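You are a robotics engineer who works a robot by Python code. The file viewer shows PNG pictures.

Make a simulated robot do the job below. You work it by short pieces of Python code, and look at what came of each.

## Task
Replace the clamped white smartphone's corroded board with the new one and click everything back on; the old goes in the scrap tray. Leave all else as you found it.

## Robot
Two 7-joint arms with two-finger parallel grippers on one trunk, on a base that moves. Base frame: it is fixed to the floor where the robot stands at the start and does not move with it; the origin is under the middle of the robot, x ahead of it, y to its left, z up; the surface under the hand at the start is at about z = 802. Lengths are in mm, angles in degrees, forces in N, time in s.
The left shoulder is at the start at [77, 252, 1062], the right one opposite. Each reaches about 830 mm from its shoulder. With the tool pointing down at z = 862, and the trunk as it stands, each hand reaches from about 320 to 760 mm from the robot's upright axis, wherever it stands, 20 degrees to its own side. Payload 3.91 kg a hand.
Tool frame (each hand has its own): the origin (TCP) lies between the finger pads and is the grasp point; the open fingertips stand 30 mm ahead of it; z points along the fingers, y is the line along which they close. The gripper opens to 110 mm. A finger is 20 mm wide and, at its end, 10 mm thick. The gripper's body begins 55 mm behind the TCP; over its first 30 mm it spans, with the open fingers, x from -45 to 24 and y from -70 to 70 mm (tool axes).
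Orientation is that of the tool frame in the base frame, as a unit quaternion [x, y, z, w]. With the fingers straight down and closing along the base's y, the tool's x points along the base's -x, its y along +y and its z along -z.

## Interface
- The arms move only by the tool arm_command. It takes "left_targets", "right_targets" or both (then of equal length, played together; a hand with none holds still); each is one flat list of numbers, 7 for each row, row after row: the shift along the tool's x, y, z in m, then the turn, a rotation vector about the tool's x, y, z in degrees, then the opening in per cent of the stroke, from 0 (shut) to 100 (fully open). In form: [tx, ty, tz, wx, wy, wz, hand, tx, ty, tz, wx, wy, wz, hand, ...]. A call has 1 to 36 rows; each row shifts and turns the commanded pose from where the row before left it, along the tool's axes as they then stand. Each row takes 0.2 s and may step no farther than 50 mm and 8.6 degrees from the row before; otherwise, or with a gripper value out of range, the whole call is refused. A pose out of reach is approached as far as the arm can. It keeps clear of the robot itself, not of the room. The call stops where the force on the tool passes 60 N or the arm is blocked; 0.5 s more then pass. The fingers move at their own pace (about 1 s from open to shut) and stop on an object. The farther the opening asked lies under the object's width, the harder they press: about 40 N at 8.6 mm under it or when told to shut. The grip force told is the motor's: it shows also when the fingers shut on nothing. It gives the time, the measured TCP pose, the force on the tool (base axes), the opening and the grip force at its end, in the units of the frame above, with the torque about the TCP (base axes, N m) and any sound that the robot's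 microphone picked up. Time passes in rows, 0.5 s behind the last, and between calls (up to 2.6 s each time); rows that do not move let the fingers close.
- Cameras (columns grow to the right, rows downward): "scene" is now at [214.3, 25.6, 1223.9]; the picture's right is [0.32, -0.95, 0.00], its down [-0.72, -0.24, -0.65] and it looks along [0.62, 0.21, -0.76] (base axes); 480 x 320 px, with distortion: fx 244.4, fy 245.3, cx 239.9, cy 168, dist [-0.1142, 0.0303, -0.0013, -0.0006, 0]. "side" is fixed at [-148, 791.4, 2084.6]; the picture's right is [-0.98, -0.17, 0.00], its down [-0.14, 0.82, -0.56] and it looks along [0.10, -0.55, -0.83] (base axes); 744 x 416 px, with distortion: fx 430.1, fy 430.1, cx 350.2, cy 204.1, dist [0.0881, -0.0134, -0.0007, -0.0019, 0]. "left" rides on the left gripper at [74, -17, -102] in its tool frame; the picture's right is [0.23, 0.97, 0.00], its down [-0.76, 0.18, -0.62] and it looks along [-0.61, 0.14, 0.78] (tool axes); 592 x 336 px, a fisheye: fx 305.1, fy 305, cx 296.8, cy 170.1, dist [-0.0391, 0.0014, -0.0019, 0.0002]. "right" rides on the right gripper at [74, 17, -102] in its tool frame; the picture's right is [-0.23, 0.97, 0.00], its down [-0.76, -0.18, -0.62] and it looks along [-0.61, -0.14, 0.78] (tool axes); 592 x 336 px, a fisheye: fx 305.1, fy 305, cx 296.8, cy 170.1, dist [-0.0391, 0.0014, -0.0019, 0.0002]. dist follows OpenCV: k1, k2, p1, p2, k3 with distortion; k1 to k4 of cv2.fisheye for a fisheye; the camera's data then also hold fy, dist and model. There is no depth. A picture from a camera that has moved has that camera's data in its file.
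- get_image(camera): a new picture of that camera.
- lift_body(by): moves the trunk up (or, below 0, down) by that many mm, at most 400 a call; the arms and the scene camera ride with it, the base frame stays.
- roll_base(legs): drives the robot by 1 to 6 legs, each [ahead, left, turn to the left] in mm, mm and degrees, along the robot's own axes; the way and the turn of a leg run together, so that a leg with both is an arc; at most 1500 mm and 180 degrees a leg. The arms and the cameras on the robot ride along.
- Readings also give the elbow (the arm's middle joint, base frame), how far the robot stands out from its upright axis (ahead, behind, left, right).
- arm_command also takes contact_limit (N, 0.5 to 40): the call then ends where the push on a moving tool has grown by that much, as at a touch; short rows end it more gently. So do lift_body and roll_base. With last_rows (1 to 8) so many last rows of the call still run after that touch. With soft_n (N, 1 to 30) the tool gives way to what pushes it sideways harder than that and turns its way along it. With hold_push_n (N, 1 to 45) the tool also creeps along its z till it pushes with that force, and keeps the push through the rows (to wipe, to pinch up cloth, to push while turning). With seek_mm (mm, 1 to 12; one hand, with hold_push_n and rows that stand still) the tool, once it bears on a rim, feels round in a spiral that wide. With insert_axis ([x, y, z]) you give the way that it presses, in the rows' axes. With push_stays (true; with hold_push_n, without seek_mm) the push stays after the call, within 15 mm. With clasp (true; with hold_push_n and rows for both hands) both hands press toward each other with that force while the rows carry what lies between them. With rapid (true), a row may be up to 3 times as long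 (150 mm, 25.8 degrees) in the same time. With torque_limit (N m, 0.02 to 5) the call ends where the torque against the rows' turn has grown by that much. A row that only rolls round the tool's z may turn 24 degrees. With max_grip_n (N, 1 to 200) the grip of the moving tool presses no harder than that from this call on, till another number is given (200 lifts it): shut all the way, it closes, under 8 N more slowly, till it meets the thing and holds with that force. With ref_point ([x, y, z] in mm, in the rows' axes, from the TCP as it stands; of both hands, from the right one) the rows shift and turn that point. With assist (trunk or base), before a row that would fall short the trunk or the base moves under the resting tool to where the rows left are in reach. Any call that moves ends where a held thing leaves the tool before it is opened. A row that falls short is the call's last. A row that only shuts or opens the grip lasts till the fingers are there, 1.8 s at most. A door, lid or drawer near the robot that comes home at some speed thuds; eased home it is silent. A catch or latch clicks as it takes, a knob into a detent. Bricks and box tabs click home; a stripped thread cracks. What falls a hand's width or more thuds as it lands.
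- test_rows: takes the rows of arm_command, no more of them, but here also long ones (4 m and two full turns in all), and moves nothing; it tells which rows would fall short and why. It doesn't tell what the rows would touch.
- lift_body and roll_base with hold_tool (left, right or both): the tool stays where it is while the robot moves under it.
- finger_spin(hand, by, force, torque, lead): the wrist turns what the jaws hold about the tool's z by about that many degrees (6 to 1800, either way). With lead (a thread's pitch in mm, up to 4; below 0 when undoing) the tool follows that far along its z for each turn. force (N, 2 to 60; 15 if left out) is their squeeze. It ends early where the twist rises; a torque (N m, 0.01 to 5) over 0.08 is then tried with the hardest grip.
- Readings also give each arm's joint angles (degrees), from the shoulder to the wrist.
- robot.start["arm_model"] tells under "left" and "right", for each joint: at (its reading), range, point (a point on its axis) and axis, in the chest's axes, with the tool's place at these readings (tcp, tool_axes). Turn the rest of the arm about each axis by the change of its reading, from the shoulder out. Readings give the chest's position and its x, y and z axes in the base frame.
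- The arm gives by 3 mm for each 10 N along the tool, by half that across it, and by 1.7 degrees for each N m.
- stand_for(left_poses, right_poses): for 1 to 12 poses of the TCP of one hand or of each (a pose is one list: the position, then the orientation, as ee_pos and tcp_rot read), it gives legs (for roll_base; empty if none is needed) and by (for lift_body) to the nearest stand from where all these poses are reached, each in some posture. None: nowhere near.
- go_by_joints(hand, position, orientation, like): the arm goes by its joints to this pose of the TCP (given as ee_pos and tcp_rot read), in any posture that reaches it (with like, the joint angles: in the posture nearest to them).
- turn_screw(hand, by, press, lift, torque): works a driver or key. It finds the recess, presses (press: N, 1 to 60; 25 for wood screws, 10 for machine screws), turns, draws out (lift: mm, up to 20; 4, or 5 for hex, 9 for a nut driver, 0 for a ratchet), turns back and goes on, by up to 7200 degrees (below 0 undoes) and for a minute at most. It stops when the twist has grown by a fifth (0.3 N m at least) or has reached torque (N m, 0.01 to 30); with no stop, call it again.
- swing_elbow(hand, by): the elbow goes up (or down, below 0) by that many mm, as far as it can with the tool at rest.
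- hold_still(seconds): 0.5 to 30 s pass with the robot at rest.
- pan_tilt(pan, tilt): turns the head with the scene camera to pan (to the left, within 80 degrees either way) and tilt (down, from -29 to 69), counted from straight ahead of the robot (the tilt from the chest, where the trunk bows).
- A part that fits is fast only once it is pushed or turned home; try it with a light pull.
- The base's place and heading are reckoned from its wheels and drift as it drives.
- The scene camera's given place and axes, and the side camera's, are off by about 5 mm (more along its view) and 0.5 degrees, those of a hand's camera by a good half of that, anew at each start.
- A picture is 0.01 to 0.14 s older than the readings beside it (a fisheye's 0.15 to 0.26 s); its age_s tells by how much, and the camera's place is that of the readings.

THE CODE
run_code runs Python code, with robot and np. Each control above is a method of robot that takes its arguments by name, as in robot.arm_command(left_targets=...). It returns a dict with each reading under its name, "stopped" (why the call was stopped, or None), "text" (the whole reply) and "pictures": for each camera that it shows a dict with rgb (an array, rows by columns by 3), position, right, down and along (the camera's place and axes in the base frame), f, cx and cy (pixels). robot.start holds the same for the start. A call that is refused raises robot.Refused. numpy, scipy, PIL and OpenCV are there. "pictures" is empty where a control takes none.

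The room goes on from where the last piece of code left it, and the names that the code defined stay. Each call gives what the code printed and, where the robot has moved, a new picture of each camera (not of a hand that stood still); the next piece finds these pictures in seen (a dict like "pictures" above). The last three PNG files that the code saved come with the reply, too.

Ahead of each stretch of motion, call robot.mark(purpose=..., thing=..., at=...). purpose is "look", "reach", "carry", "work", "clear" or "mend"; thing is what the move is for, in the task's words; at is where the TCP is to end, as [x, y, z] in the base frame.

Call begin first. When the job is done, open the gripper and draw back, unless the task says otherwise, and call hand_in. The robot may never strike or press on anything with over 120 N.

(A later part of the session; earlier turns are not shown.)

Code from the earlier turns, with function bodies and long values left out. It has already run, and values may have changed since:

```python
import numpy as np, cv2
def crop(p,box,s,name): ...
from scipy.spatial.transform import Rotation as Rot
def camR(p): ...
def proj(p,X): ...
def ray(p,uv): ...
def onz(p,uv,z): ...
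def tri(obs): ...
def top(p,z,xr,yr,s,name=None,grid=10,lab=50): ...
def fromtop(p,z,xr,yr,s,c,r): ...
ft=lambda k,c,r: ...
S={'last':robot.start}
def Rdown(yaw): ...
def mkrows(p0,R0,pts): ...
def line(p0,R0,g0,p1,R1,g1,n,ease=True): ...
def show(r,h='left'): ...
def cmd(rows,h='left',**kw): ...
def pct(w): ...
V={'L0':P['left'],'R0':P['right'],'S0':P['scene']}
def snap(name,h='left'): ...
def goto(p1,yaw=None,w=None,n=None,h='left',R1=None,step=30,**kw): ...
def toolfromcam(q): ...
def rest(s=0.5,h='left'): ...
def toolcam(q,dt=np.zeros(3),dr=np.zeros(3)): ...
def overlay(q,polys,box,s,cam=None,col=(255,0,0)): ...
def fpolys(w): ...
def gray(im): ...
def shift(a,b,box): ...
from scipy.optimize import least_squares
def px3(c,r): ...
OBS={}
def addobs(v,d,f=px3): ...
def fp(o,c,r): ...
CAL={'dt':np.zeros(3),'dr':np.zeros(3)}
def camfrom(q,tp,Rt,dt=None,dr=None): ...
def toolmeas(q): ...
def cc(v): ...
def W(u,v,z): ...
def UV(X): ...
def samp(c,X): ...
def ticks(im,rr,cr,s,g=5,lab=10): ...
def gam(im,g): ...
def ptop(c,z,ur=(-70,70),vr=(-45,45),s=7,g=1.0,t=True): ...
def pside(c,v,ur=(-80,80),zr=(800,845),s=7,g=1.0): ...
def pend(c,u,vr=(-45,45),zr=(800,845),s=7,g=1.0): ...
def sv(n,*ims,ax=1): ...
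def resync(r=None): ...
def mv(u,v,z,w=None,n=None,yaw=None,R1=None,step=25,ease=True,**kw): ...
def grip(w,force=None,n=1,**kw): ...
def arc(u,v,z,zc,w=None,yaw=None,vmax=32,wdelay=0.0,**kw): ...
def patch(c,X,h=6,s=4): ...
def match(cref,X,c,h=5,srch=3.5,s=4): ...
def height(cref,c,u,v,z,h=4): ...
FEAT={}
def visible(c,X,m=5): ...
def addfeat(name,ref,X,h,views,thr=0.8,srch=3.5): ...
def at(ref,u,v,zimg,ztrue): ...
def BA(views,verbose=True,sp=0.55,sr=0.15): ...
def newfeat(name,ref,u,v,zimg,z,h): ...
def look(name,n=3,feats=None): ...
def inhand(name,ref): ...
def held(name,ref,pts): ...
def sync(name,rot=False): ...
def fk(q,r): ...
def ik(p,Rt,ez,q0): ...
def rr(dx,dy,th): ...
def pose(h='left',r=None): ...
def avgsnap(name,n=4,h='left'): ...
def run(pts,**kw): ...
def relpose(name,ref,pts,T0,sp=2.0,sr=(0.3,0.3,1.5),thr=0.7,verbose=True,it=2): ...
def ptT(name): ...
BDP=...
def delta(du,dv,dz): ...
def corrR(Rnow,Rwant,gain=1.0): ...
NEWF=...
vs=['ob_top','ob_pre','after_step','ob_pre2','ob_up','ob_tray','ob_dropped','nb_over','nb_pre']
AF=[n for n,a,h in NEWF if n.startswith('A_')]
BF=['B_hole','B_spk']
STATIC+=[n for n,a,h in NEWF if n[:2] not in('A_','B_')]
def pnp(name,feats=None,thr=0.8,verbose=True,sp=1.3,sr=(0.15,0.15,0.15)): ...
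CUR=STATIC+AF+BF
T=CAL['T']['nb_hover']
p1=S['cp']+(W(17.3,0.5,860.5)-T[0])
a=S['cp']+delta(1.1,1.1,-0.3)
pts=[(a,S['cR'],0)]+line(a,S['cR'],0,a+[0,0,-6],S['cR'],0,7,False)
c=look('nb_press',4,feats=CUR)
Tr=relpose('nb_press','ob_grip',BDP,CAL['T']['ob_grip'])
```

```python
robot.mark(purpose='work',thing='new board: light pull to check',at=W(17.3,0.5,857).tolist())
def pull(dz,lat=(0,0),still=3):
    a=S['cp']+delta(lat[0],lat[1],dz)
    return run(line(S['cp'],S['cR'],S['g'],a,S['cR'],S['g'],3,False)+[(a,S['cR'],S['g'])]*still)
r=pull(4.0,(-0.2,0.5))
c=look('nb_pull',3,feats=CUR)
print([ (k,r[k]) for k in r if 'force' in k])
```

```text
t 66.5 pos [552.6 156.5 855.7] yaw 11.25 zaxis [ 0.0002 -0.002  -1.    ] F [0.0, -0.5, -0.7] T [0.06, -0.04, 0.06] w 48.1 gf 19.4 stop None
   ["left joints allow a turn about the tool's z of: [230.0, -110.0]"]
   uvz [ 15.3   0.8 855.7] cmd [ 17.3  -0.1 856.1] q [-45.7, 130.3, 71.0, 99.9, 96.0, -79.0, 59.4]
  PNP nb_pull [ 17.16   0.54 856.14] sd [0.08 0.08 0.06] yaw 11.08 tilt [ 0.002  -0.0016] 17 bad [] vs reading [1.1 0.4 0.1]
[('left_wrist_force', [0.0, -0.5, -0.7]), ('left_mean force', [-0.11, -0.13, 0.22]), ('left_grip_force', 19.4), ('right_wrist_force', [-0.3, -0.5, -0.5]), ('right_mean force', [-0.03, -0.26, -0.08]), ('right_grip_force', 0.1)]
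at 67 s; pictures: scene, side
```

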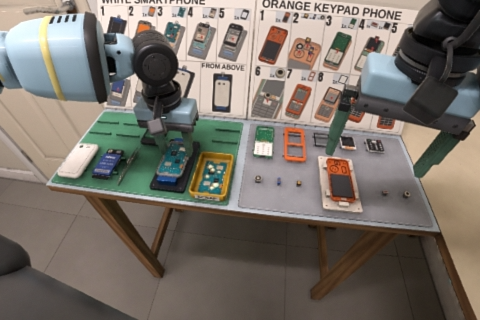

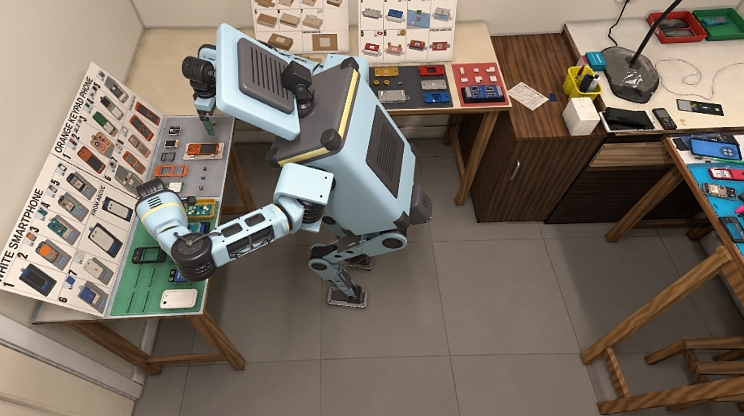

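```python
r=run([(S['cp']+[0,0,0.9],S['cR'],0)]*4)
print(r['left_mean force'])
c=look('nb_pull2',3,feats=CUR)
```

```text
t 67.4 pos [552.6 156.5 855.7] yaw 11.25 zaxis [ 0.0002 -0.002  -1.    ] F [-0.5, -0.7, -3.7] T [0.0, -0.03, 0.04] w 48.1 gf 19.0 stop None
   ["left joints allow a turn about the tool's z of: [230.0, -110.0]"]
   uvz [ 15.3   0.8 855.7] cmd [ 17.3  -0.1 857. ] q [-45.7, 130.2, 71.0, 100.0, 96.0, -78.9, 59.5]
[-0.51, -0.67, -2.26]
  PNP nb_pull2 [ 17.19   0.53 856.11] sd [0.08 0.08 0.06] yaw 11.16 tilt [ 0.0012 -0.0028] 17 bad [] vs reading [1.2 0.4 0. ]
at 67 s; pictures: scene, side
```

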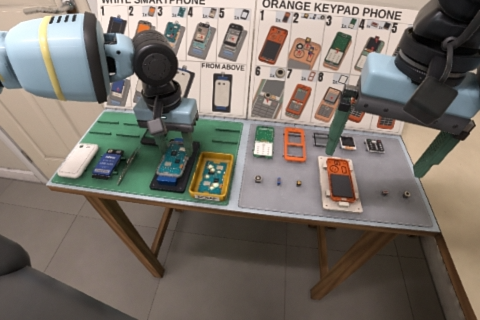

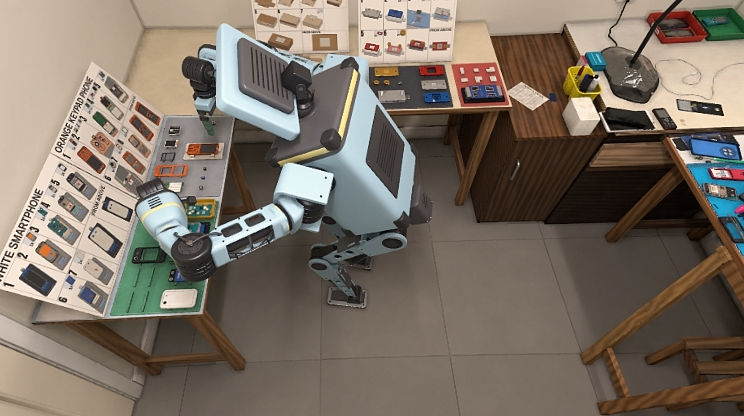

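```python
robot.mark(purpose='clear',thing='new board',at=W(17.3,0.5,872).tolist())
r=run([(S['cp']+[0,0,-0.5],S['cR'],pct(55))])
robot.mark(purpose='reach',thing='inner plate with battery',at=W(-23.8,157.7,839.7).tolist())
r=arc(-23.8,156.8,849,874,w=52,yaw=11.3,wdelay=0.3)
c=look('pl_over',4,feats=STATIC+AF+BF)
PLP=[(-27,14,834.2,5),(-27,-14,834.2,5),(-27,0,834.2,5),(13.5,-6,834.2,5),(13.5,7,834.2,5),(-6,10,834.2,5),(-6,-10,834.2,5),(36,-9,831.2,6.5),(36,13,831.2,6)]
dA=CAL['T']['plate_rel'][0]-CAL['T']['plate_grip'][0]
T=CAL['T']['pl_over']; Tr=relpose('pl_over','plate_grip',PLP,(T[0]-dA,T[1])); ptT('plate_grip')
sv('a',ptop(c,828,ur=(-60,60),vr=(-40,40),s=7,g=0.7))
```

```text
t 68.0 pos [552.9 156.5 856.2] yaw 11.25 zaxis [ 0.0024 -0.0038 -1.    ] F [0.0, 0.3, 0.3] T [0.0, 0.01, 0.03] w 55.2 gf 0.0 stop None
   ["left joints allow a turn about the tool's z of: [230.0, -110.0]"]
   uvz [ 15.6   0.7 856.2] cmd [ 17.3  -0.1 856.5] q [-46.5, 130.1, 72.2, 100.0, 95.5, -79.6, 59.5]
t 70.1 pos [481.4 303.5 848.2] yaw 11.25 zaxis [ 0.0036  0.0044 -1.    ] F [0.1, 0.0, 0.5] T [0.03, -0.02, 0.01] w 52.0 gf 0.1 stop None
   ["left joints allow a turn about the tool's z of: [210.0, -120.0]"]
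   uvz [-25.4 159.  848.2] cmd [-23.8 156.8 849. ] q [-42.0, 105.2, 67.6, 108.4, 91.4, -81.9, 43.9]
  PNP pl_over [-24.21 157.66 849.14] sd [0.14 0.16 0.25] yaw 11.21 tilt [-0.0009  0.0035] 8 bad [('rA1', 3.5), ('A_bar1', 1.1), ('A_bar2', 0.9)] vs reading [ 1.3 -0.7  0.7]
  REL pl_over vs plate_grip [ -0.63   0.21 868.15] sd [0.11 0.16 0.31] yaw 11.30 tilt [0.0007 0.003 ] [0.24 0.21 0.08] n 9 err 0.1
  POSE plate_grip [ -0.32   0.49 858.54] yaw 11.24 tilt [ 0.0026 -0.005 ]
at 70 s; pictures: scene, left, side, a.png
```

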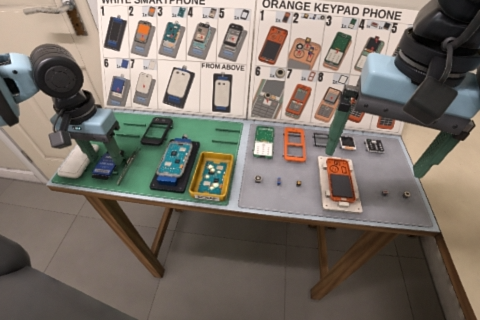

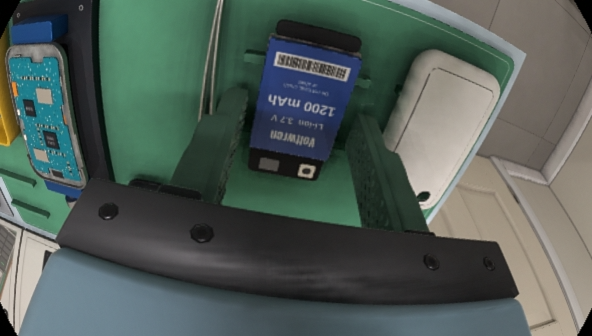

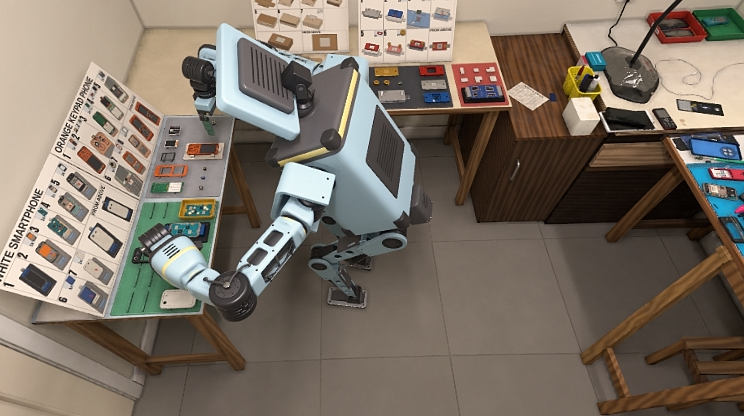

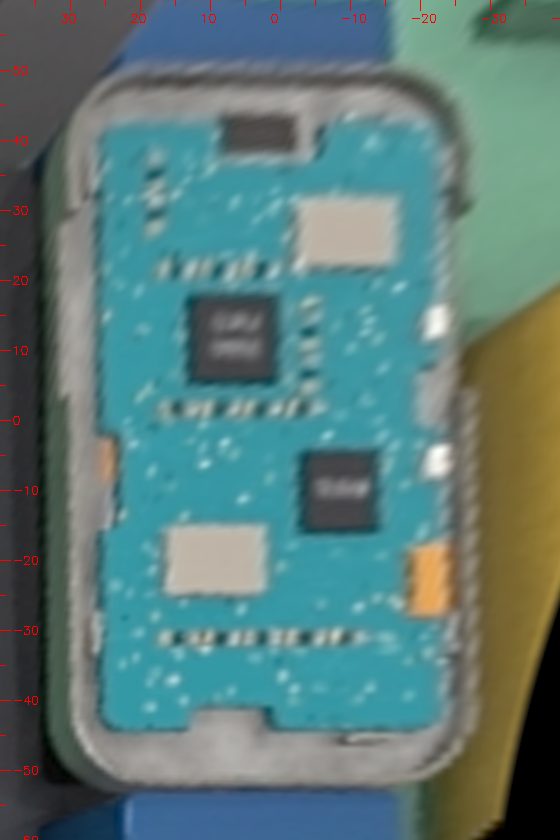

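```python
p1=S['cp']+(W(-0.3,0.35,858.5)-Tr[0])
r=run(line(S['cp'],S['cR'],S['g'],p1,corrR(Tr[1],Rdown(11.25),0.4),pct(50),3),contact_limit=3)
avgsnap('pl_pre',4); Tr=relpose('pl_pre','plate_grip',PLP,CAL['T']['plate_grip'])
```

```text
t 71.2 pos [482.3 303.7 839.3] yaw 11.14 zaxis [ 0.0042 -0.0016 -1.    ] F [0.4, -0.4, -0.3] T [-0.01, -0.01, -0.02] w 49.5 gf 0.2 stop None
   ["left joints allow a turn about the tool's z of: [210.0, -120.0]"]
   uvz [-24.5 159.  839.3] cmd [-23.5 156.9 839.4] q [-42.9, 105.4, 66.8, 108.0, 90.9, -80.2, 43.6]
  REL pl_pre vs plate_grip [  0.25   0.75 858.1 ] sd [0.1  0.12 0.27] yaw 11.30 tilt [ 0.0033 -0.0041] [0.24 0.2  0.08] n 9 err 0.2
at 71 s; pictures: scene, left, side
```

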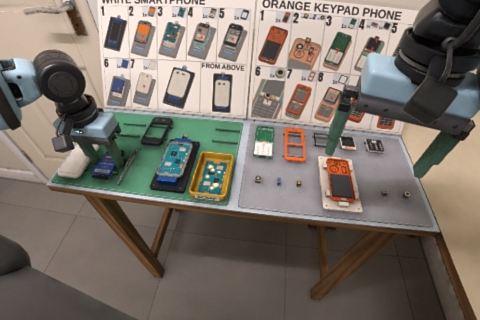

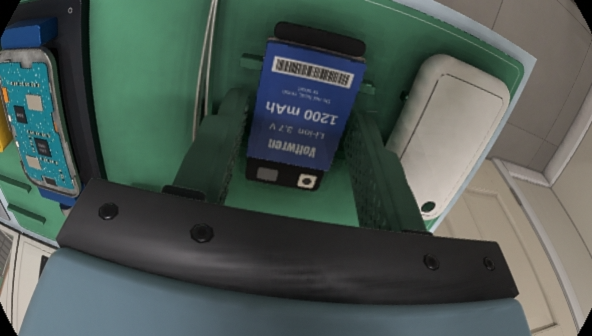

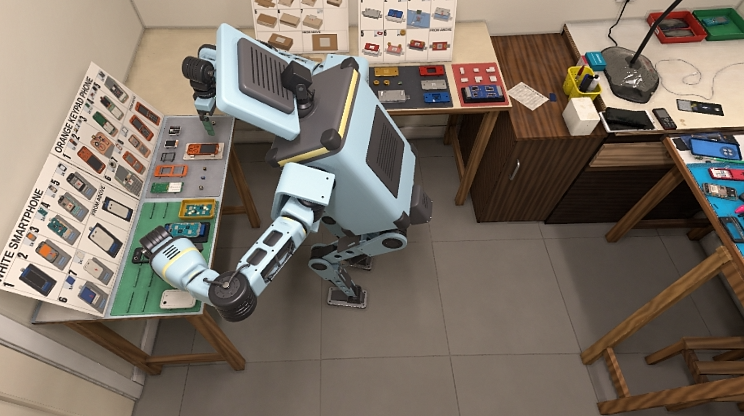

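```python
r=run([(S['cp']+[0,0,0.7],S['cR'],0)],max_grip_n=22)
avgsnap('pl_grip',4); Tr=relpose('pl_grip','plate_grip',PLP,CAL['T']['plate_grip'])
held('pl_grip','plate_grip',PLP[:1]+PLP[3:4]+PLP[-2:])
robot.mark(purpose='carry',thing='inner plate with battery',at=W(0,0.5,858.5).tolist())
r=run(line(S['cp'],S['cR'],0,S['cp']+[0,0,10],S['cR'],0,2))
avgsnap('pl_up',4); Tr=relpose('pl_up','plate_grip',PLP,CAL['T']['plate_grip'])
```

```text
t 72.1 pos [481.7 303.8 839.6] yaw 11.25 zaxis [-0.0036 -0.0044 -1.    ] F [0.0, 0.5, -0.1] T [-0.04, 0.0, -0.01] w 43.3 gf 19.5 stop None
   ["left joints allow a turn about the tool's z of: [210.0, -120.0]"]
   uvz [-25.1 159.2 839.6] cmd [-23.5 156.9 840.1] q [-42.7, 105.6, 66.8, 107.7, 91.4, -80.5, 43.4]
  REL pl_grip vs plate_grip [  0.17   0.45 858.6 ] sd [0.1  0.12 0.27] yaw 11.46 tilt [ 0.0035 -0.0038] [0.24 0.19 0.08] n 9 err 0.1
   held ((-27, 14), [-0.51, 0.11], 0.94)
   held ((13.5, -6), [-0.59, -0.06], 0.98)
   held ((36, -9), [-0.65, -0.13], 0.99)
   held ((36, 13), [-0.61, -0.15], 0.98)
t 72.8 pos [482.9 302.8 849. ] yaw 11.25 zaxis [-0.0036 -0.0044 -1.    ] F [-0.1, 1.0, -0.7] T [0.0, 0.0, 0.01] w 43.2 gf 19.0 stop None
   ["left joints allow a turn about the tool's z of: [210.0, -120.0]"]
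   uvz [-24.1 158.  849. ] cmd [-23.5 156.9 850.1] q [-41.6, 105.6, 67.1, 107.8, 92.2, -81.8, 43.4]
  REL pl_up vs plate_grip [  0.18   0.44 858.59] sd [0.1  0.12 0.27] yaw 11.47 tilt [ 0.0036 -0.0034] [0.25 0.19 0.08] n 9 err 0.1
at 73 s; pictures: scene, left, side
```

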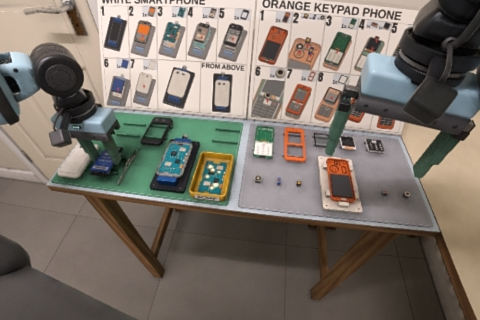

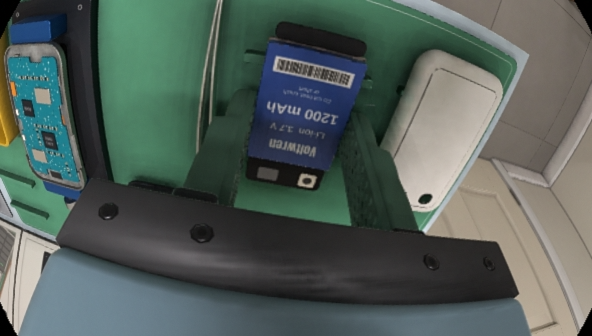

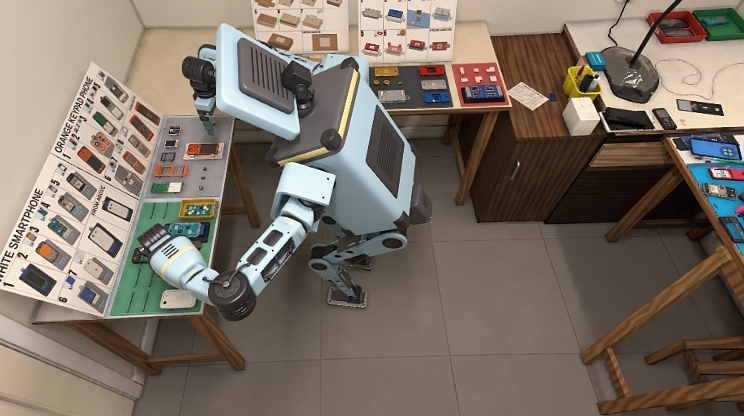

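```python
TP=Tr
newfeat('jawNL','plate_grip',-63.8,18.3,828,824,3.5); STATIC.append('jawNL')
newfeat('twz','plate_grip',-72,111,810,810,5); STATIC.append('twz')
for k in ('rA1','rA2'): STATIC.remove(k)
CUR=STATIC+BF
# commanded orientation: carry the tool's true orientation to the wanted one
r=arc(0.1,-0.8,865,873,yaw=11.45,vmax=28)
c=look('pl_hover',4,feats=CUR)
Tr=relpose('pl_hover','plate_grip',PLP,CAL['T']['plate_grip'])
V['chk']=dict(V['plate_grip']); pnp('chk',CUR)
sv('a',ptop(c,827,ur=(-66,66),vr=(-35,35),s=8,g=0.7),ptop(cc('plate_grip'),827,ur=(-66,66),vr=(-35,35),s=8,g=0.7))
```

```text
t 75.1 pos [535.  153.2 863.8] yaw 11.25 zaxis [-0.0056 -0.0046 -1.    ] F [0.6, 0.3, 0.1] T [0.0, -0.01, 0.0] w 43.2 gf 19.2 stop None
   ["left joints allow a turn about the tool's z of: [230.0, -110.0]"]
   uvz [ -2.6   1.  863.8] cmd [  0.1  -0.8 865. ] q [-45.2, 128.5, 72.5, 104.1, 96.0, -80.6, 62.0]
  PNP pl_hover [ -0.24  -0.69 865.19] sd [0.13 0.13 0.1 ] yaw 11.11 tilt [-0.0052 -0.0036] 11 bad [('jawFR', 0.8)] vs reading [ 2.  -0.4  0.7]
  REL pl_hover vs plate_grip [  0.16   0.45 858.61] sd [0.1  0.12 0.27] yaw 11.46 tilt [ 0.0038 -0.0039] [0.24 0.2  0.08] n 9 err 0.1
  PNP chk [ -0.36   0.57 858.58] sd [0.11 0.11 0.09] yaw 11.22 tilt [ 0.0029 -0.0051] 14 bad [('jawFL', 0.7), ('jawFR', 1.2)] vs reading [-0.2 -0.5 -0.8]
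at 75 s; pictures: scene, left, side, a.png
```

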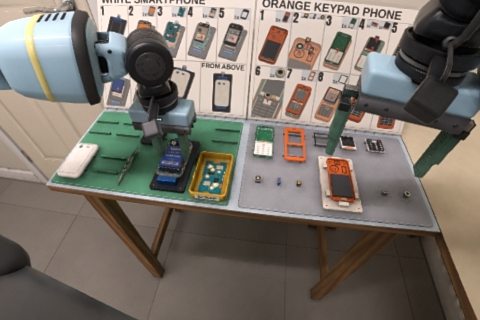

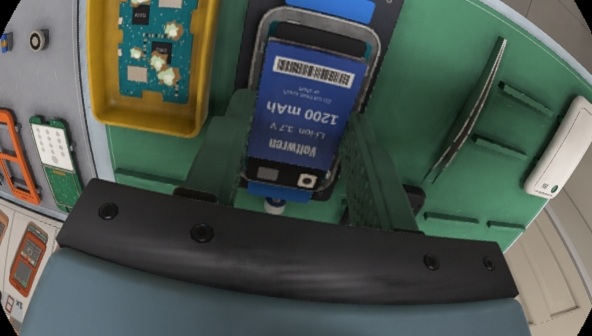

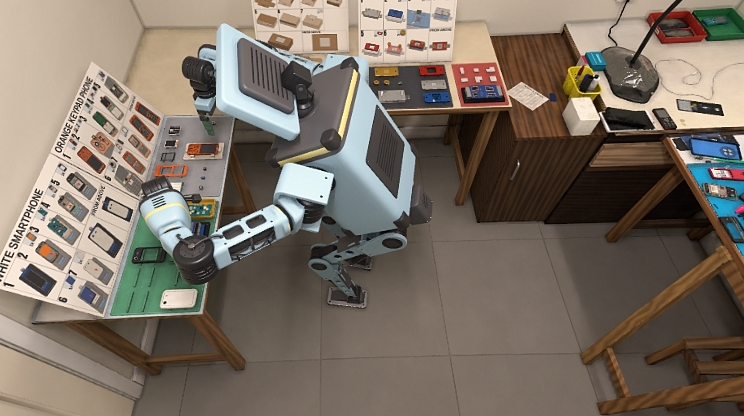

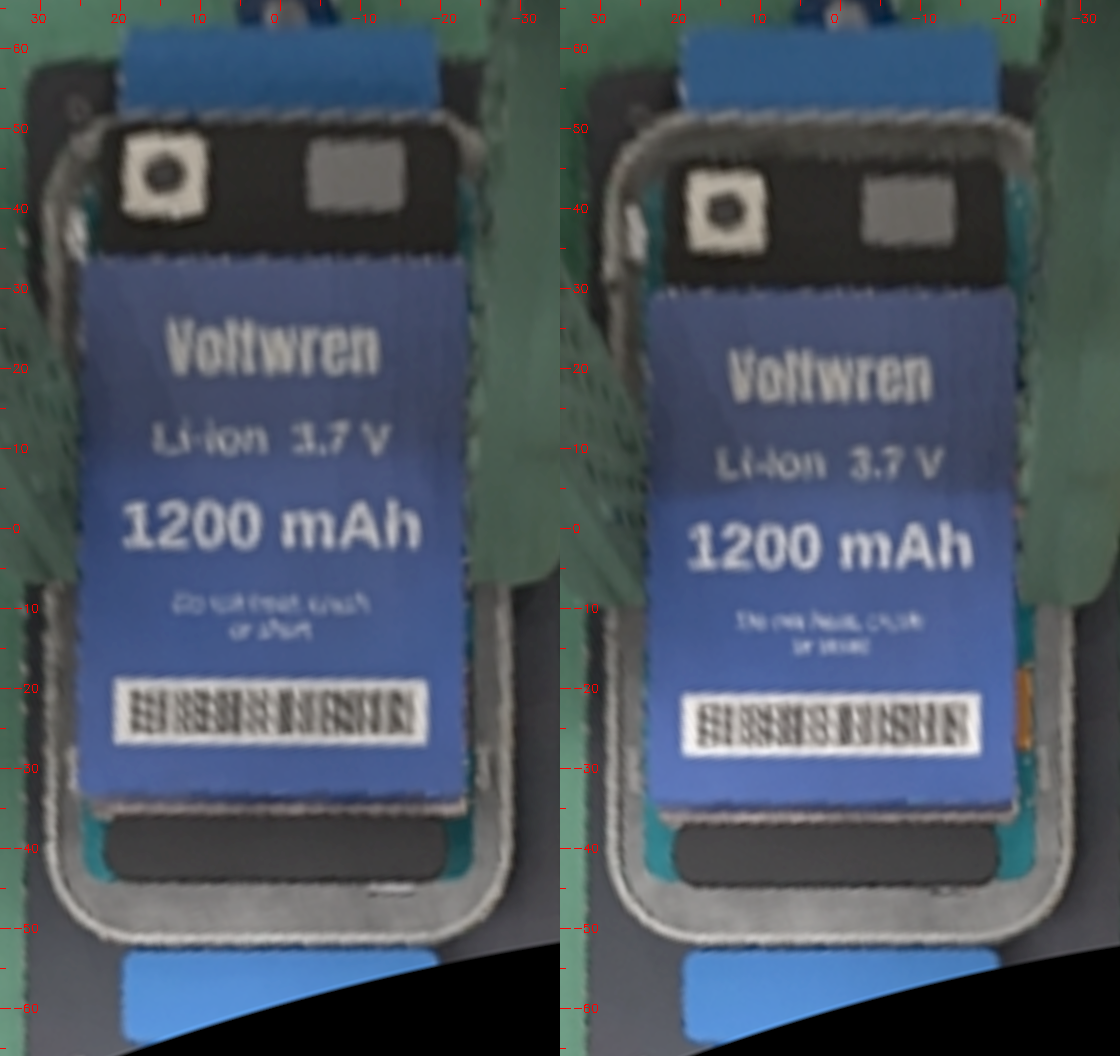

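```python
T=CAL['T']['pl_hover']
p1=S['cp']+(W(0.17,0.45,861.2)-T[0])
r=run(line(S['cp'],S['cR'],0,p1,corrR(T[1],Rot.from_matrix(TP[1]),0.7),0,3),contact_limit=3)
c=look('pl_hover2',4,feats=CUR)
```

```text
t 76.1 pos [536.6 153.4 860. ] yaw 11.71 zaxis [ 0.0042 -0.0016 -1.    ] F [0.7, 0.2, -0.5] T [-0.05, 0.02, 0.01] w 43.2 gf 19.5 stop None
   ["left joints allow a turn about the tool's z of: [230.0, -110.0]"]
   uvz [ -1.    0.9 860. ] cmd [  0.5   0.3 861. ] q [-45.4, 128.4, 72.0, 104.4, 95.2, -79.9, 62.7]
  PNP pl_hover2 [  0.09   0.77 861.62] sd [0.13 0.12 0.1 ] yaw 11.60 tilt [ 0.0047 -0.002 ] 11 bad [('jawFR', 1.0)] vs reading [ 1.6 -0.1  1.4]
at 76 s; pictures: scene, left, side
```

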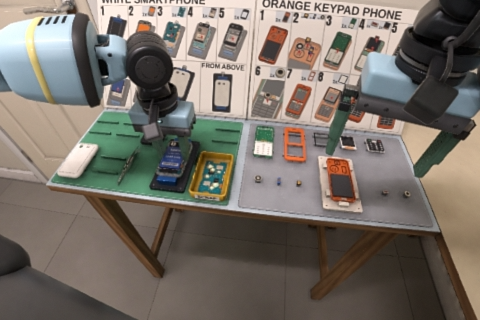

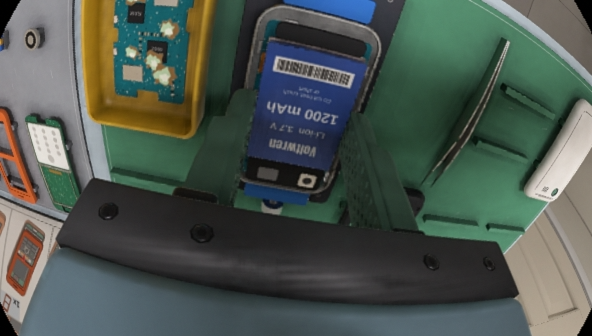

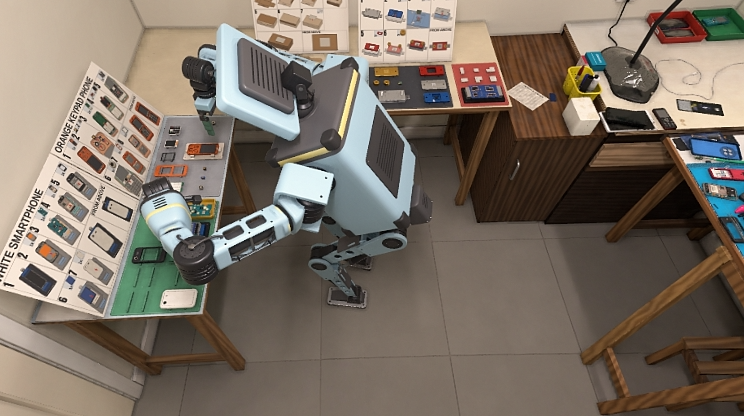

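```python
robot.mark(purpose='work',thing='inner plate with battery: click it home',at=W(0.2,0.45,858.6).tolist())
a=S['cp']+delta(0.05,-0.3,-7.5)
r=run(line(S['cp'],S['cR'],0,a,S['cR'],0,8,False),contact_limit=14)
c=look('pl_press',4,feats=CUR)
Tr=relpose('pl_press','plate_grip',PLP,CAL['T']['plate_grip'])
sv('a',ptop(c,830,ur=(-66,66),vr=(-35,35),s=8,g=0.7),ptop(cc('plate_grip'),830,ur=(-66,66),vr=(-35,35),s=8,g=0.7))
```

```text
t 77.9 pos [537.4 152.3 858.1] yaw 11.71 zaxis [ 0.006   0.0006 -1.    ] F [-0.3, 1.0, 8.4] T [0.04, 0.09, 0.0] w 43.2 gf 19.3 stop None
   ["left joints allow a turn about the tool's z of: [230.0, -110.0]", 'heard: snap']
   uvz [ -0.4  -0.3 858.1] cmd [  0.6   0.  853.5] q [-45.6, 128.5, 71.8, 104.2, 95.0, -79.6, 62.7]
  PNP pl_press [  0.17   0.55 858.59] sd [0.12 0.11 0.09] yaw 11.62 tilt [ 0.0045 -0.0016] 12 bad [('jawFL', 1.3), ('jawFR', 1.5)] vs reading [1.1 0.8 0.9]
  REL pl_press vs plate_grip [  0.16   0.44 858.61] sd [0.1  0.12 0.27] yaw 11.46 tilt [ 0.0036 -0.0036] [0.24 0.19 0.08] n 9 err 0.1
at 78 s; pictures: scene, side, a.png
```

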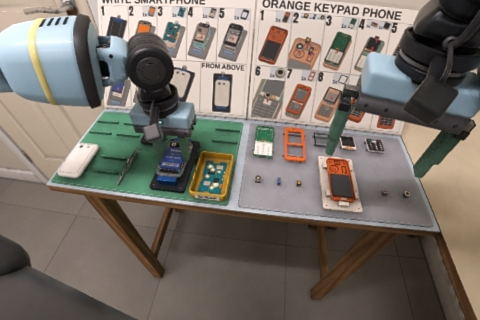

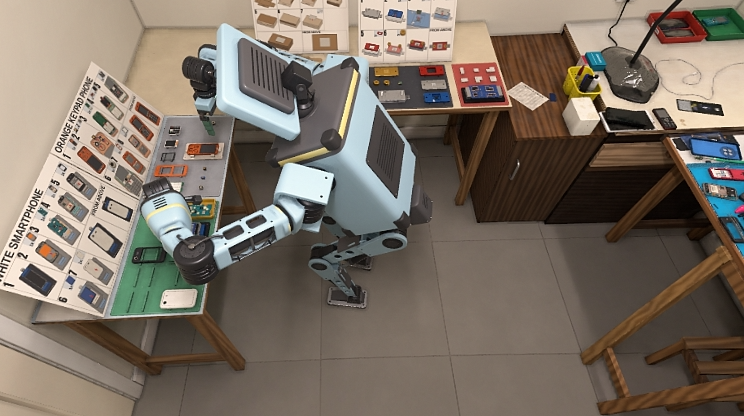

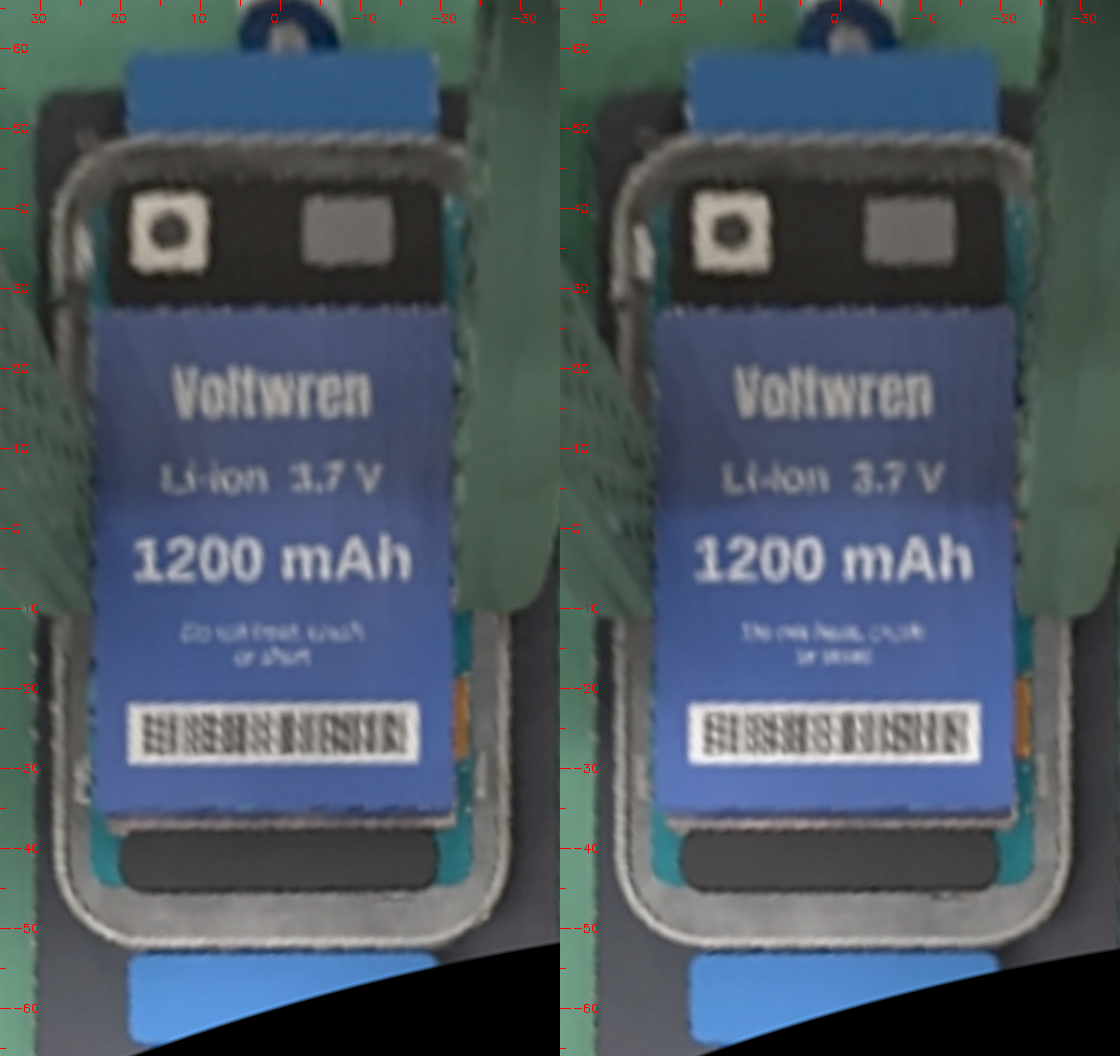

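```python
robot.mark(purpose='work',thing='inner plate: light pull to check',at=W(0.2,0.45,858.6).tolist())
r=pull(4.5)
print(r['left_mean force'])
c=look('pl_pull',3,feats=CUR)
```

```text
t 79.2 pos [537.4 152.3 858.1] yaw 11.71 zaxis [ 0.0042 -0.0016 -1.    ] F [-0.9, 0.2, -0.6] T [-0.01, 0.02, 0.0] w 43.2 gf 19.3 stop None
   ["left joints allow a turn about the tool's z of: [230.0, -110.0]"]
   uvz [ -0.4  -0.3 858.1] cmd [  0.6   0.  858. ] q [-45.5, 128.5, 71.7, 104.3, 95.1, -79.6, 62.7]
[-0.07, 0.4, 0.2]
  PNP pl_pull [  0.24   0.56 858.58] sd [0.12 0.11 0.09] yaw 11.61 tilt [ 0.0036 -0.0019] 12 bad [('jawFL', 0.9), ('jawFR', 1.5)] vs reading [1.1 0.8 0.9]
at 79 s; pictures: scene, side
```

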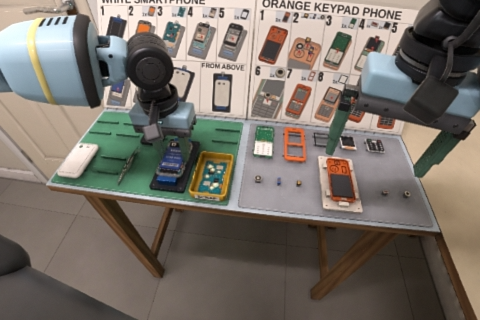

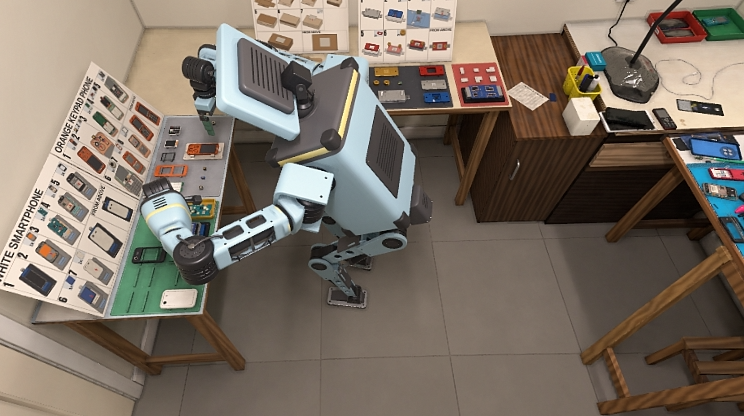

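```python
r=run([(S['cp']+[0,0,0.9],S['cR'],0)]*4)
print(r['left_mean force'])
c=look('pl_pull2',3,feats=CUR)
```

```text
t 80.1 pos [537.4 152.3 858.1] yaw 11.71 zaxis [ 0.0042 -0.0016 -1.    ] F [0.1, -1.1, -3.3] T [-0.02, 0.0, -0.02] w 43.2 gf 19.1 stop None
   ["left joints allow a turn about the tool's z of: [230.0, -110.0]"]
   uvz [ -0.4  -0.3 858.1] cmd [  0.6   0.  858.9] q [-45.4, 128.5, 71.7, 104.3, 95.1, -79.6, 62.7]
[0.3, -0.46, -2.37]
  PNP pl_pull2 [  0.26   0.59 858.58] sd [0.12 0.11 0.09] yaw 11.60 tilt [ 0.0034 -0.0021] 12 bad [('jawFL', 0.9), ('jawFR', 1.4)] vs reading [1.1 0.8 0.9]
at 80 s; pictures: scene, side
```

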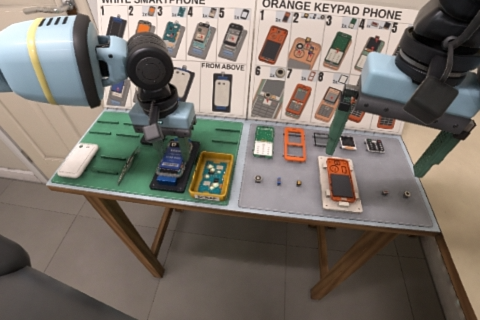

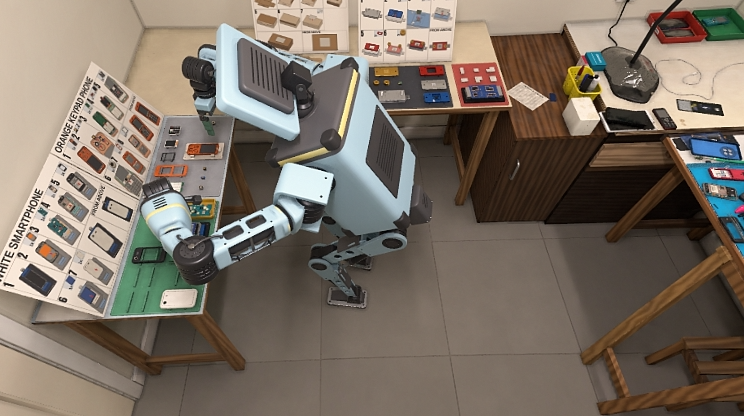

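```python
robot.mark(purpose='work',thing='battery: light pull to check',at=W(0.2,0.45,861.3).tolist())
b=S['cp'].copy()
r=run([(b+[0,0,-0.6],S['cR'],pct(47.5)),(b+[0,0,-0.6],S['cR'],pct(47.5)),(b+[0,0,2.2],S['cR'],pct(47.5)),(b+[0,0,2.2],S['cR'],pct(47.5)),(b+[0,0,2.2],S['cR'],0)],max_grip_n=15)
c=look('bt_grip',3,feats=CUR)
Tr=relpose('bt_grip','plate_grip',PLP[:7],CAL['T']['bt_grip'])
r=run([(S['cp']+[0,0,0.9],S['cR'],0)]*4)
print(r['left_mean force'])
c=look('bt_pull',3,feats=CUR)
Tr=relpose('bt_pull','plate_grip',PLP[:7],CAL['T']['bt_pull'])
```

```text
t 82.7 pos [535.7 154.5 860.5] yaw 11.71 zaxis [ 0.0062 -0.0014 -1.    ] F [-0.5, 0.0, 0.3] T [0.0, -0.02, -0.02] w 42.6 gf 11.9 stop None
   ["left joints allow a turn about the tool's z of: [230.0, -110.0]"]
   uvz [ -1.6   2.2 860.5] cmd [  0.6   0.  861.1] q [-45.0, 128.3, 71.6, 104.5, 95.3, -79.7, 62.7]
  PNP bt_grip [ -0.32   1.04 861.31] sd [0.12 0.13 0.09] yaw 11.61 tilt [ 0.0058 -0.0021] 11 bad [('jawFR', 1.0)] vs reading [ 1.6 -0.1  0.1]
  REL bt_grip vs plate_grip [ -0.23   0.43 861.24] sd [0.13 0.14 0.29] yaw 11.47 tilt [ 0.0059 -0.0014] [0.27 0.24 0.11] n 7 err 0.1
t 84.0 pos [534.9 153.5 860.7] yaw 11.71 zaxis [ 0.0062 -0.0014 -1.    ] F [0.3, -0.2, 0.5] T [0.02, -0.01, -0.02] w 42.6 gf 11.9 stop None
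   ["left joints allow a turn about the tool's z of: [230.0, -110.0]"]
   uvz [ -2.6   1.3 860.7] cmd [  0.6   0.  862. ] q [-44.9, 128.3, 71.6, 104.5, 95.4, -79.8, 62.7]
[0.18, -0.18, 0.16]
  PNP bt_pull [ -0.22   1.01 862.39] sd [0.12 0.11 0.1 ] yaw 11.60 tilt [ 0.0062 -0.002 ] 11 bad [('jawFR', 1.2)] vs reading [1.3 0.4 0.4]
  REL bt_pull vs plate_grip [ -0.24   0.43 861.25] sd [0.13 0.14 0.3 ] yaw 11.46 tilt [ 0.0061 -0.0013] [0.27 0.24 0.12] n 7 err 0.1
at 84 s; pictures: scene, left, side
```

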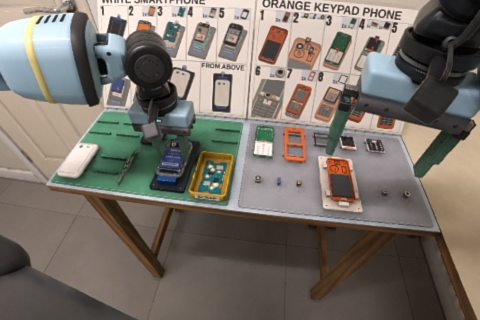

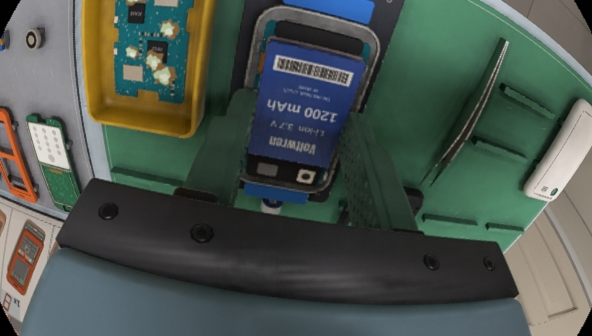

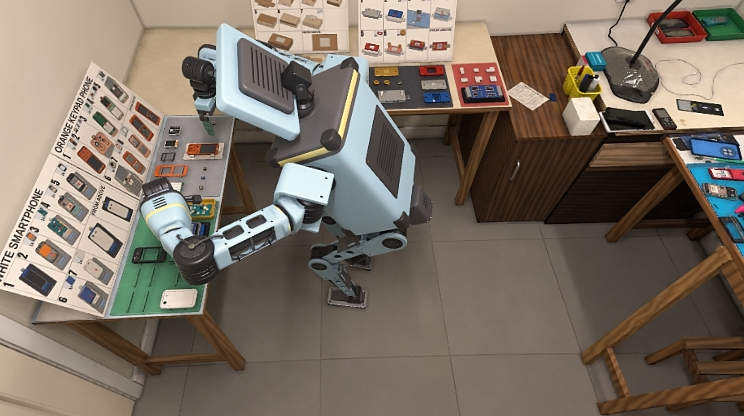

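```python
TBt=Tr
robot.mark(purpose='work',thing='battery: lift clear and press home',at=W(-0.24,0.43,861.25).tolist())
b=S['cp'].copy()
pts=line(b,S['cR'],0,b+delta(0,-0.3,12),S['cR'],0,3)+line(b+delta(0,-0.3,12),S['cR'],0,b+delta(0,-0.6,1.5),S['cR'],0,3)
r=run(pts,max_grip_n=22)
c=look('bt_hover',4,feats=CUR)
Tr=relpose('bt_hover','plate_grip',PLP[:7],CAL['T']['bt_pull'])
sv('a',ptop(c,830,ur=(-66,66),vr=(-35,35),s=8,g=0.7),ptop(cc('plate_grip'),830,ur=(-66,66),vr=(-35,35),s=8,g=0.7))
```

```text
t 85.5 pos [536.6 152.4 863.2] yaw 11.71 zaxis [ 0.006   0.0006 -1.    ] F [0.3, 0.6, -0.7] T [0.01, 0.02, 0.0] w 42.5 gf 18.8 stop None
   ["left joints allow a turn about the tool's z of: [230.0, -110.0]"]
   uvz [ -1.2  -0.1 863.2] cmd [  0.6  -0.6 863.5] q [-44.4, 128.5, 71.3, 104.5, 95.7, -79.7, 62.7]
  PNP bt_hover [ -0.09   0.06 865.49] sd [0.12 0.12 0.1 ] yaw 11.61 tilt [ 0.0058 -0.0016] 12 bad [('jawFR', 0.9)] vs reading [0.2 0.6 2.2]
  REL bt_hover vs plate_grip [ -0.24   0.43 861.25] sd [0.13 0.14 0.29] yaw 11.47 tilt [ 0.0061 -0.0013] [0.27 0.24 0.12] n 7 err 0.1
at 86 s; pictures: scene, side, a.png
```

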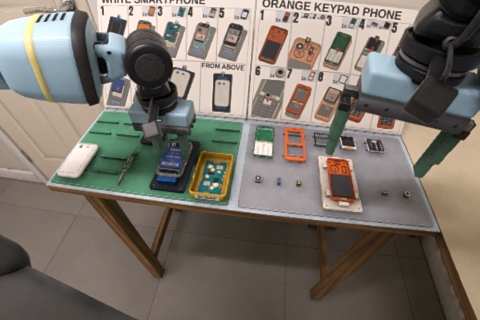

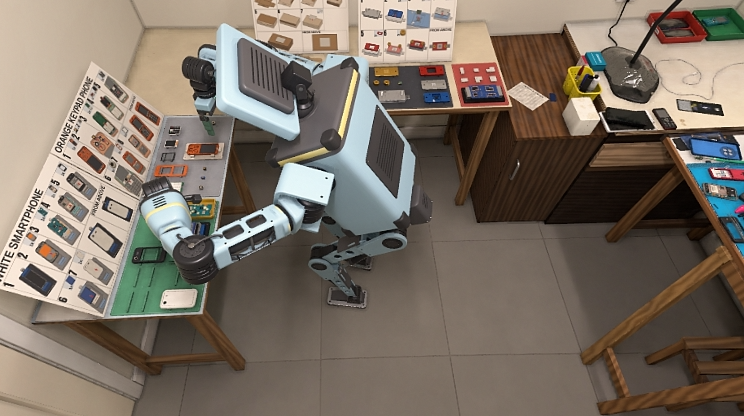

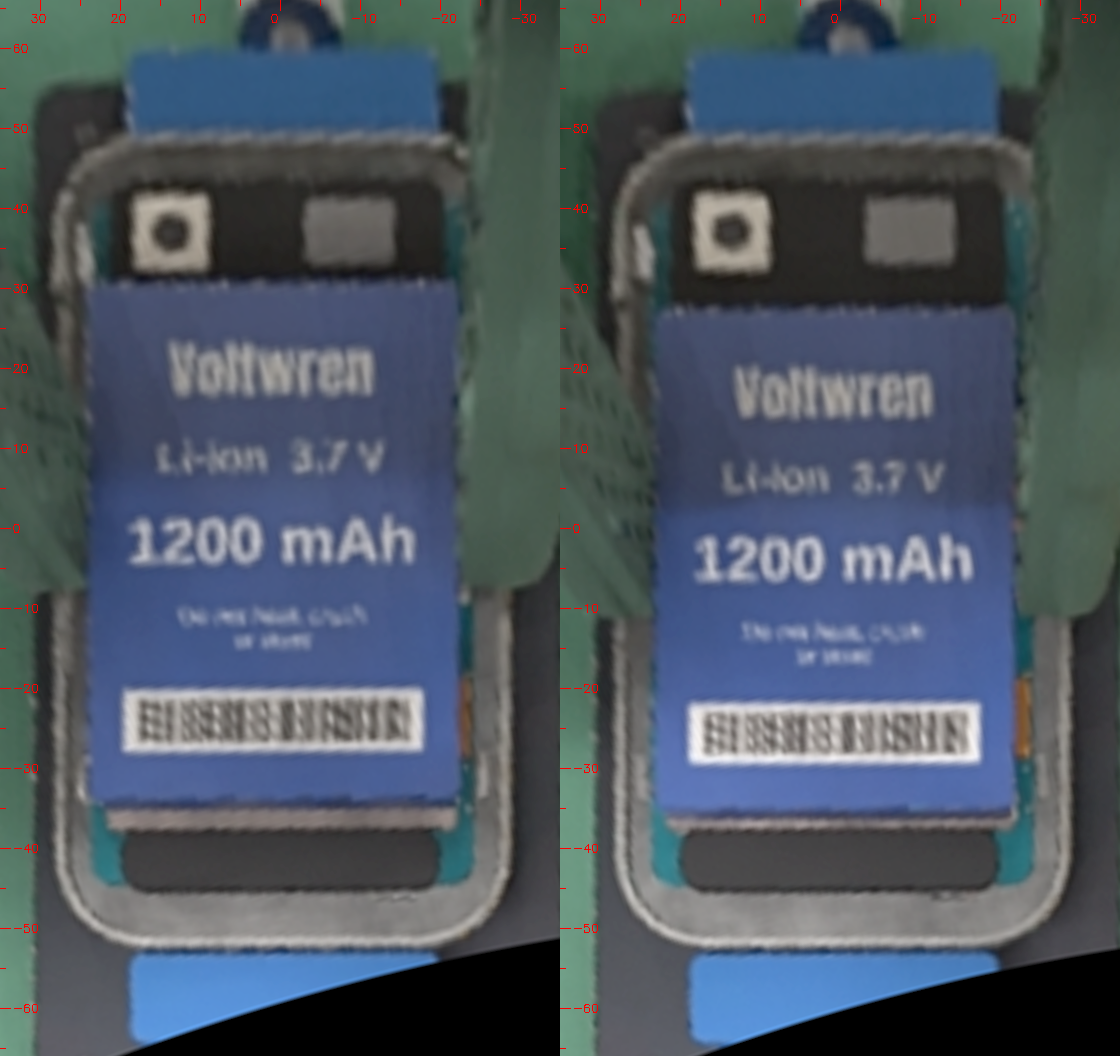

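```python
a=S['cp']+delta(-0.1,0.35,-9)
r=run(line(S['cp'],S['cR'],0,a,S['cR'],0,9,False),contact_limit=15)
c=look('bt_press',4,feats=CUR)
Tr=relpose('bt_press','plate_grip',PLP[:7],CAL['T']['bt_pull'])
sv('a',ptop(c,834,ur=(-66,66),vr=(-35,35),s=8,g=0.7),ptop(cc('plate_grip'),834,ur=(-66,66),vr=(-35,35),s=8,g=0.7))
```

```text
t 87.5 pos [535.9 152.9 860.2] yaw 11.71 zaxis [ 0.0082 -0.0012 -1.    ] F [-1.3, 1.3, 12.6] T [0.06, 0.11, -0.02] w 42.5 gf 19.3 stop None
   ["left joints allow a turn about the tool's z of: [230.0, -110.0]"]
   uvz [ -1.8   0.6 860.2] cmd [  0.5  -0.2 854.5] q [-44.6, 128.6, 71.0, 104.3, 95.5, -79.3, 62.7]
  PNP bt_press [ -0.03   0.2  861.3 ] sd [0.11 0.1  0.1 ] yaw 11.62 tilt [ 0.0061 -0.0014] 12 bad [('jawFR', 1.1)] vs reading [ 1.1  0.3 -0. ]
  REL bt_press vs plate_grip [ -0.24   0.42 861.26] sd [0.13 0.14 0.3 ] yaw 11.47 tilt [ 0.0062 -0.0014] [0.27 0.24 0.12] n 7 err 0.1
at 88 s; pictures: scene, side, a.png
```

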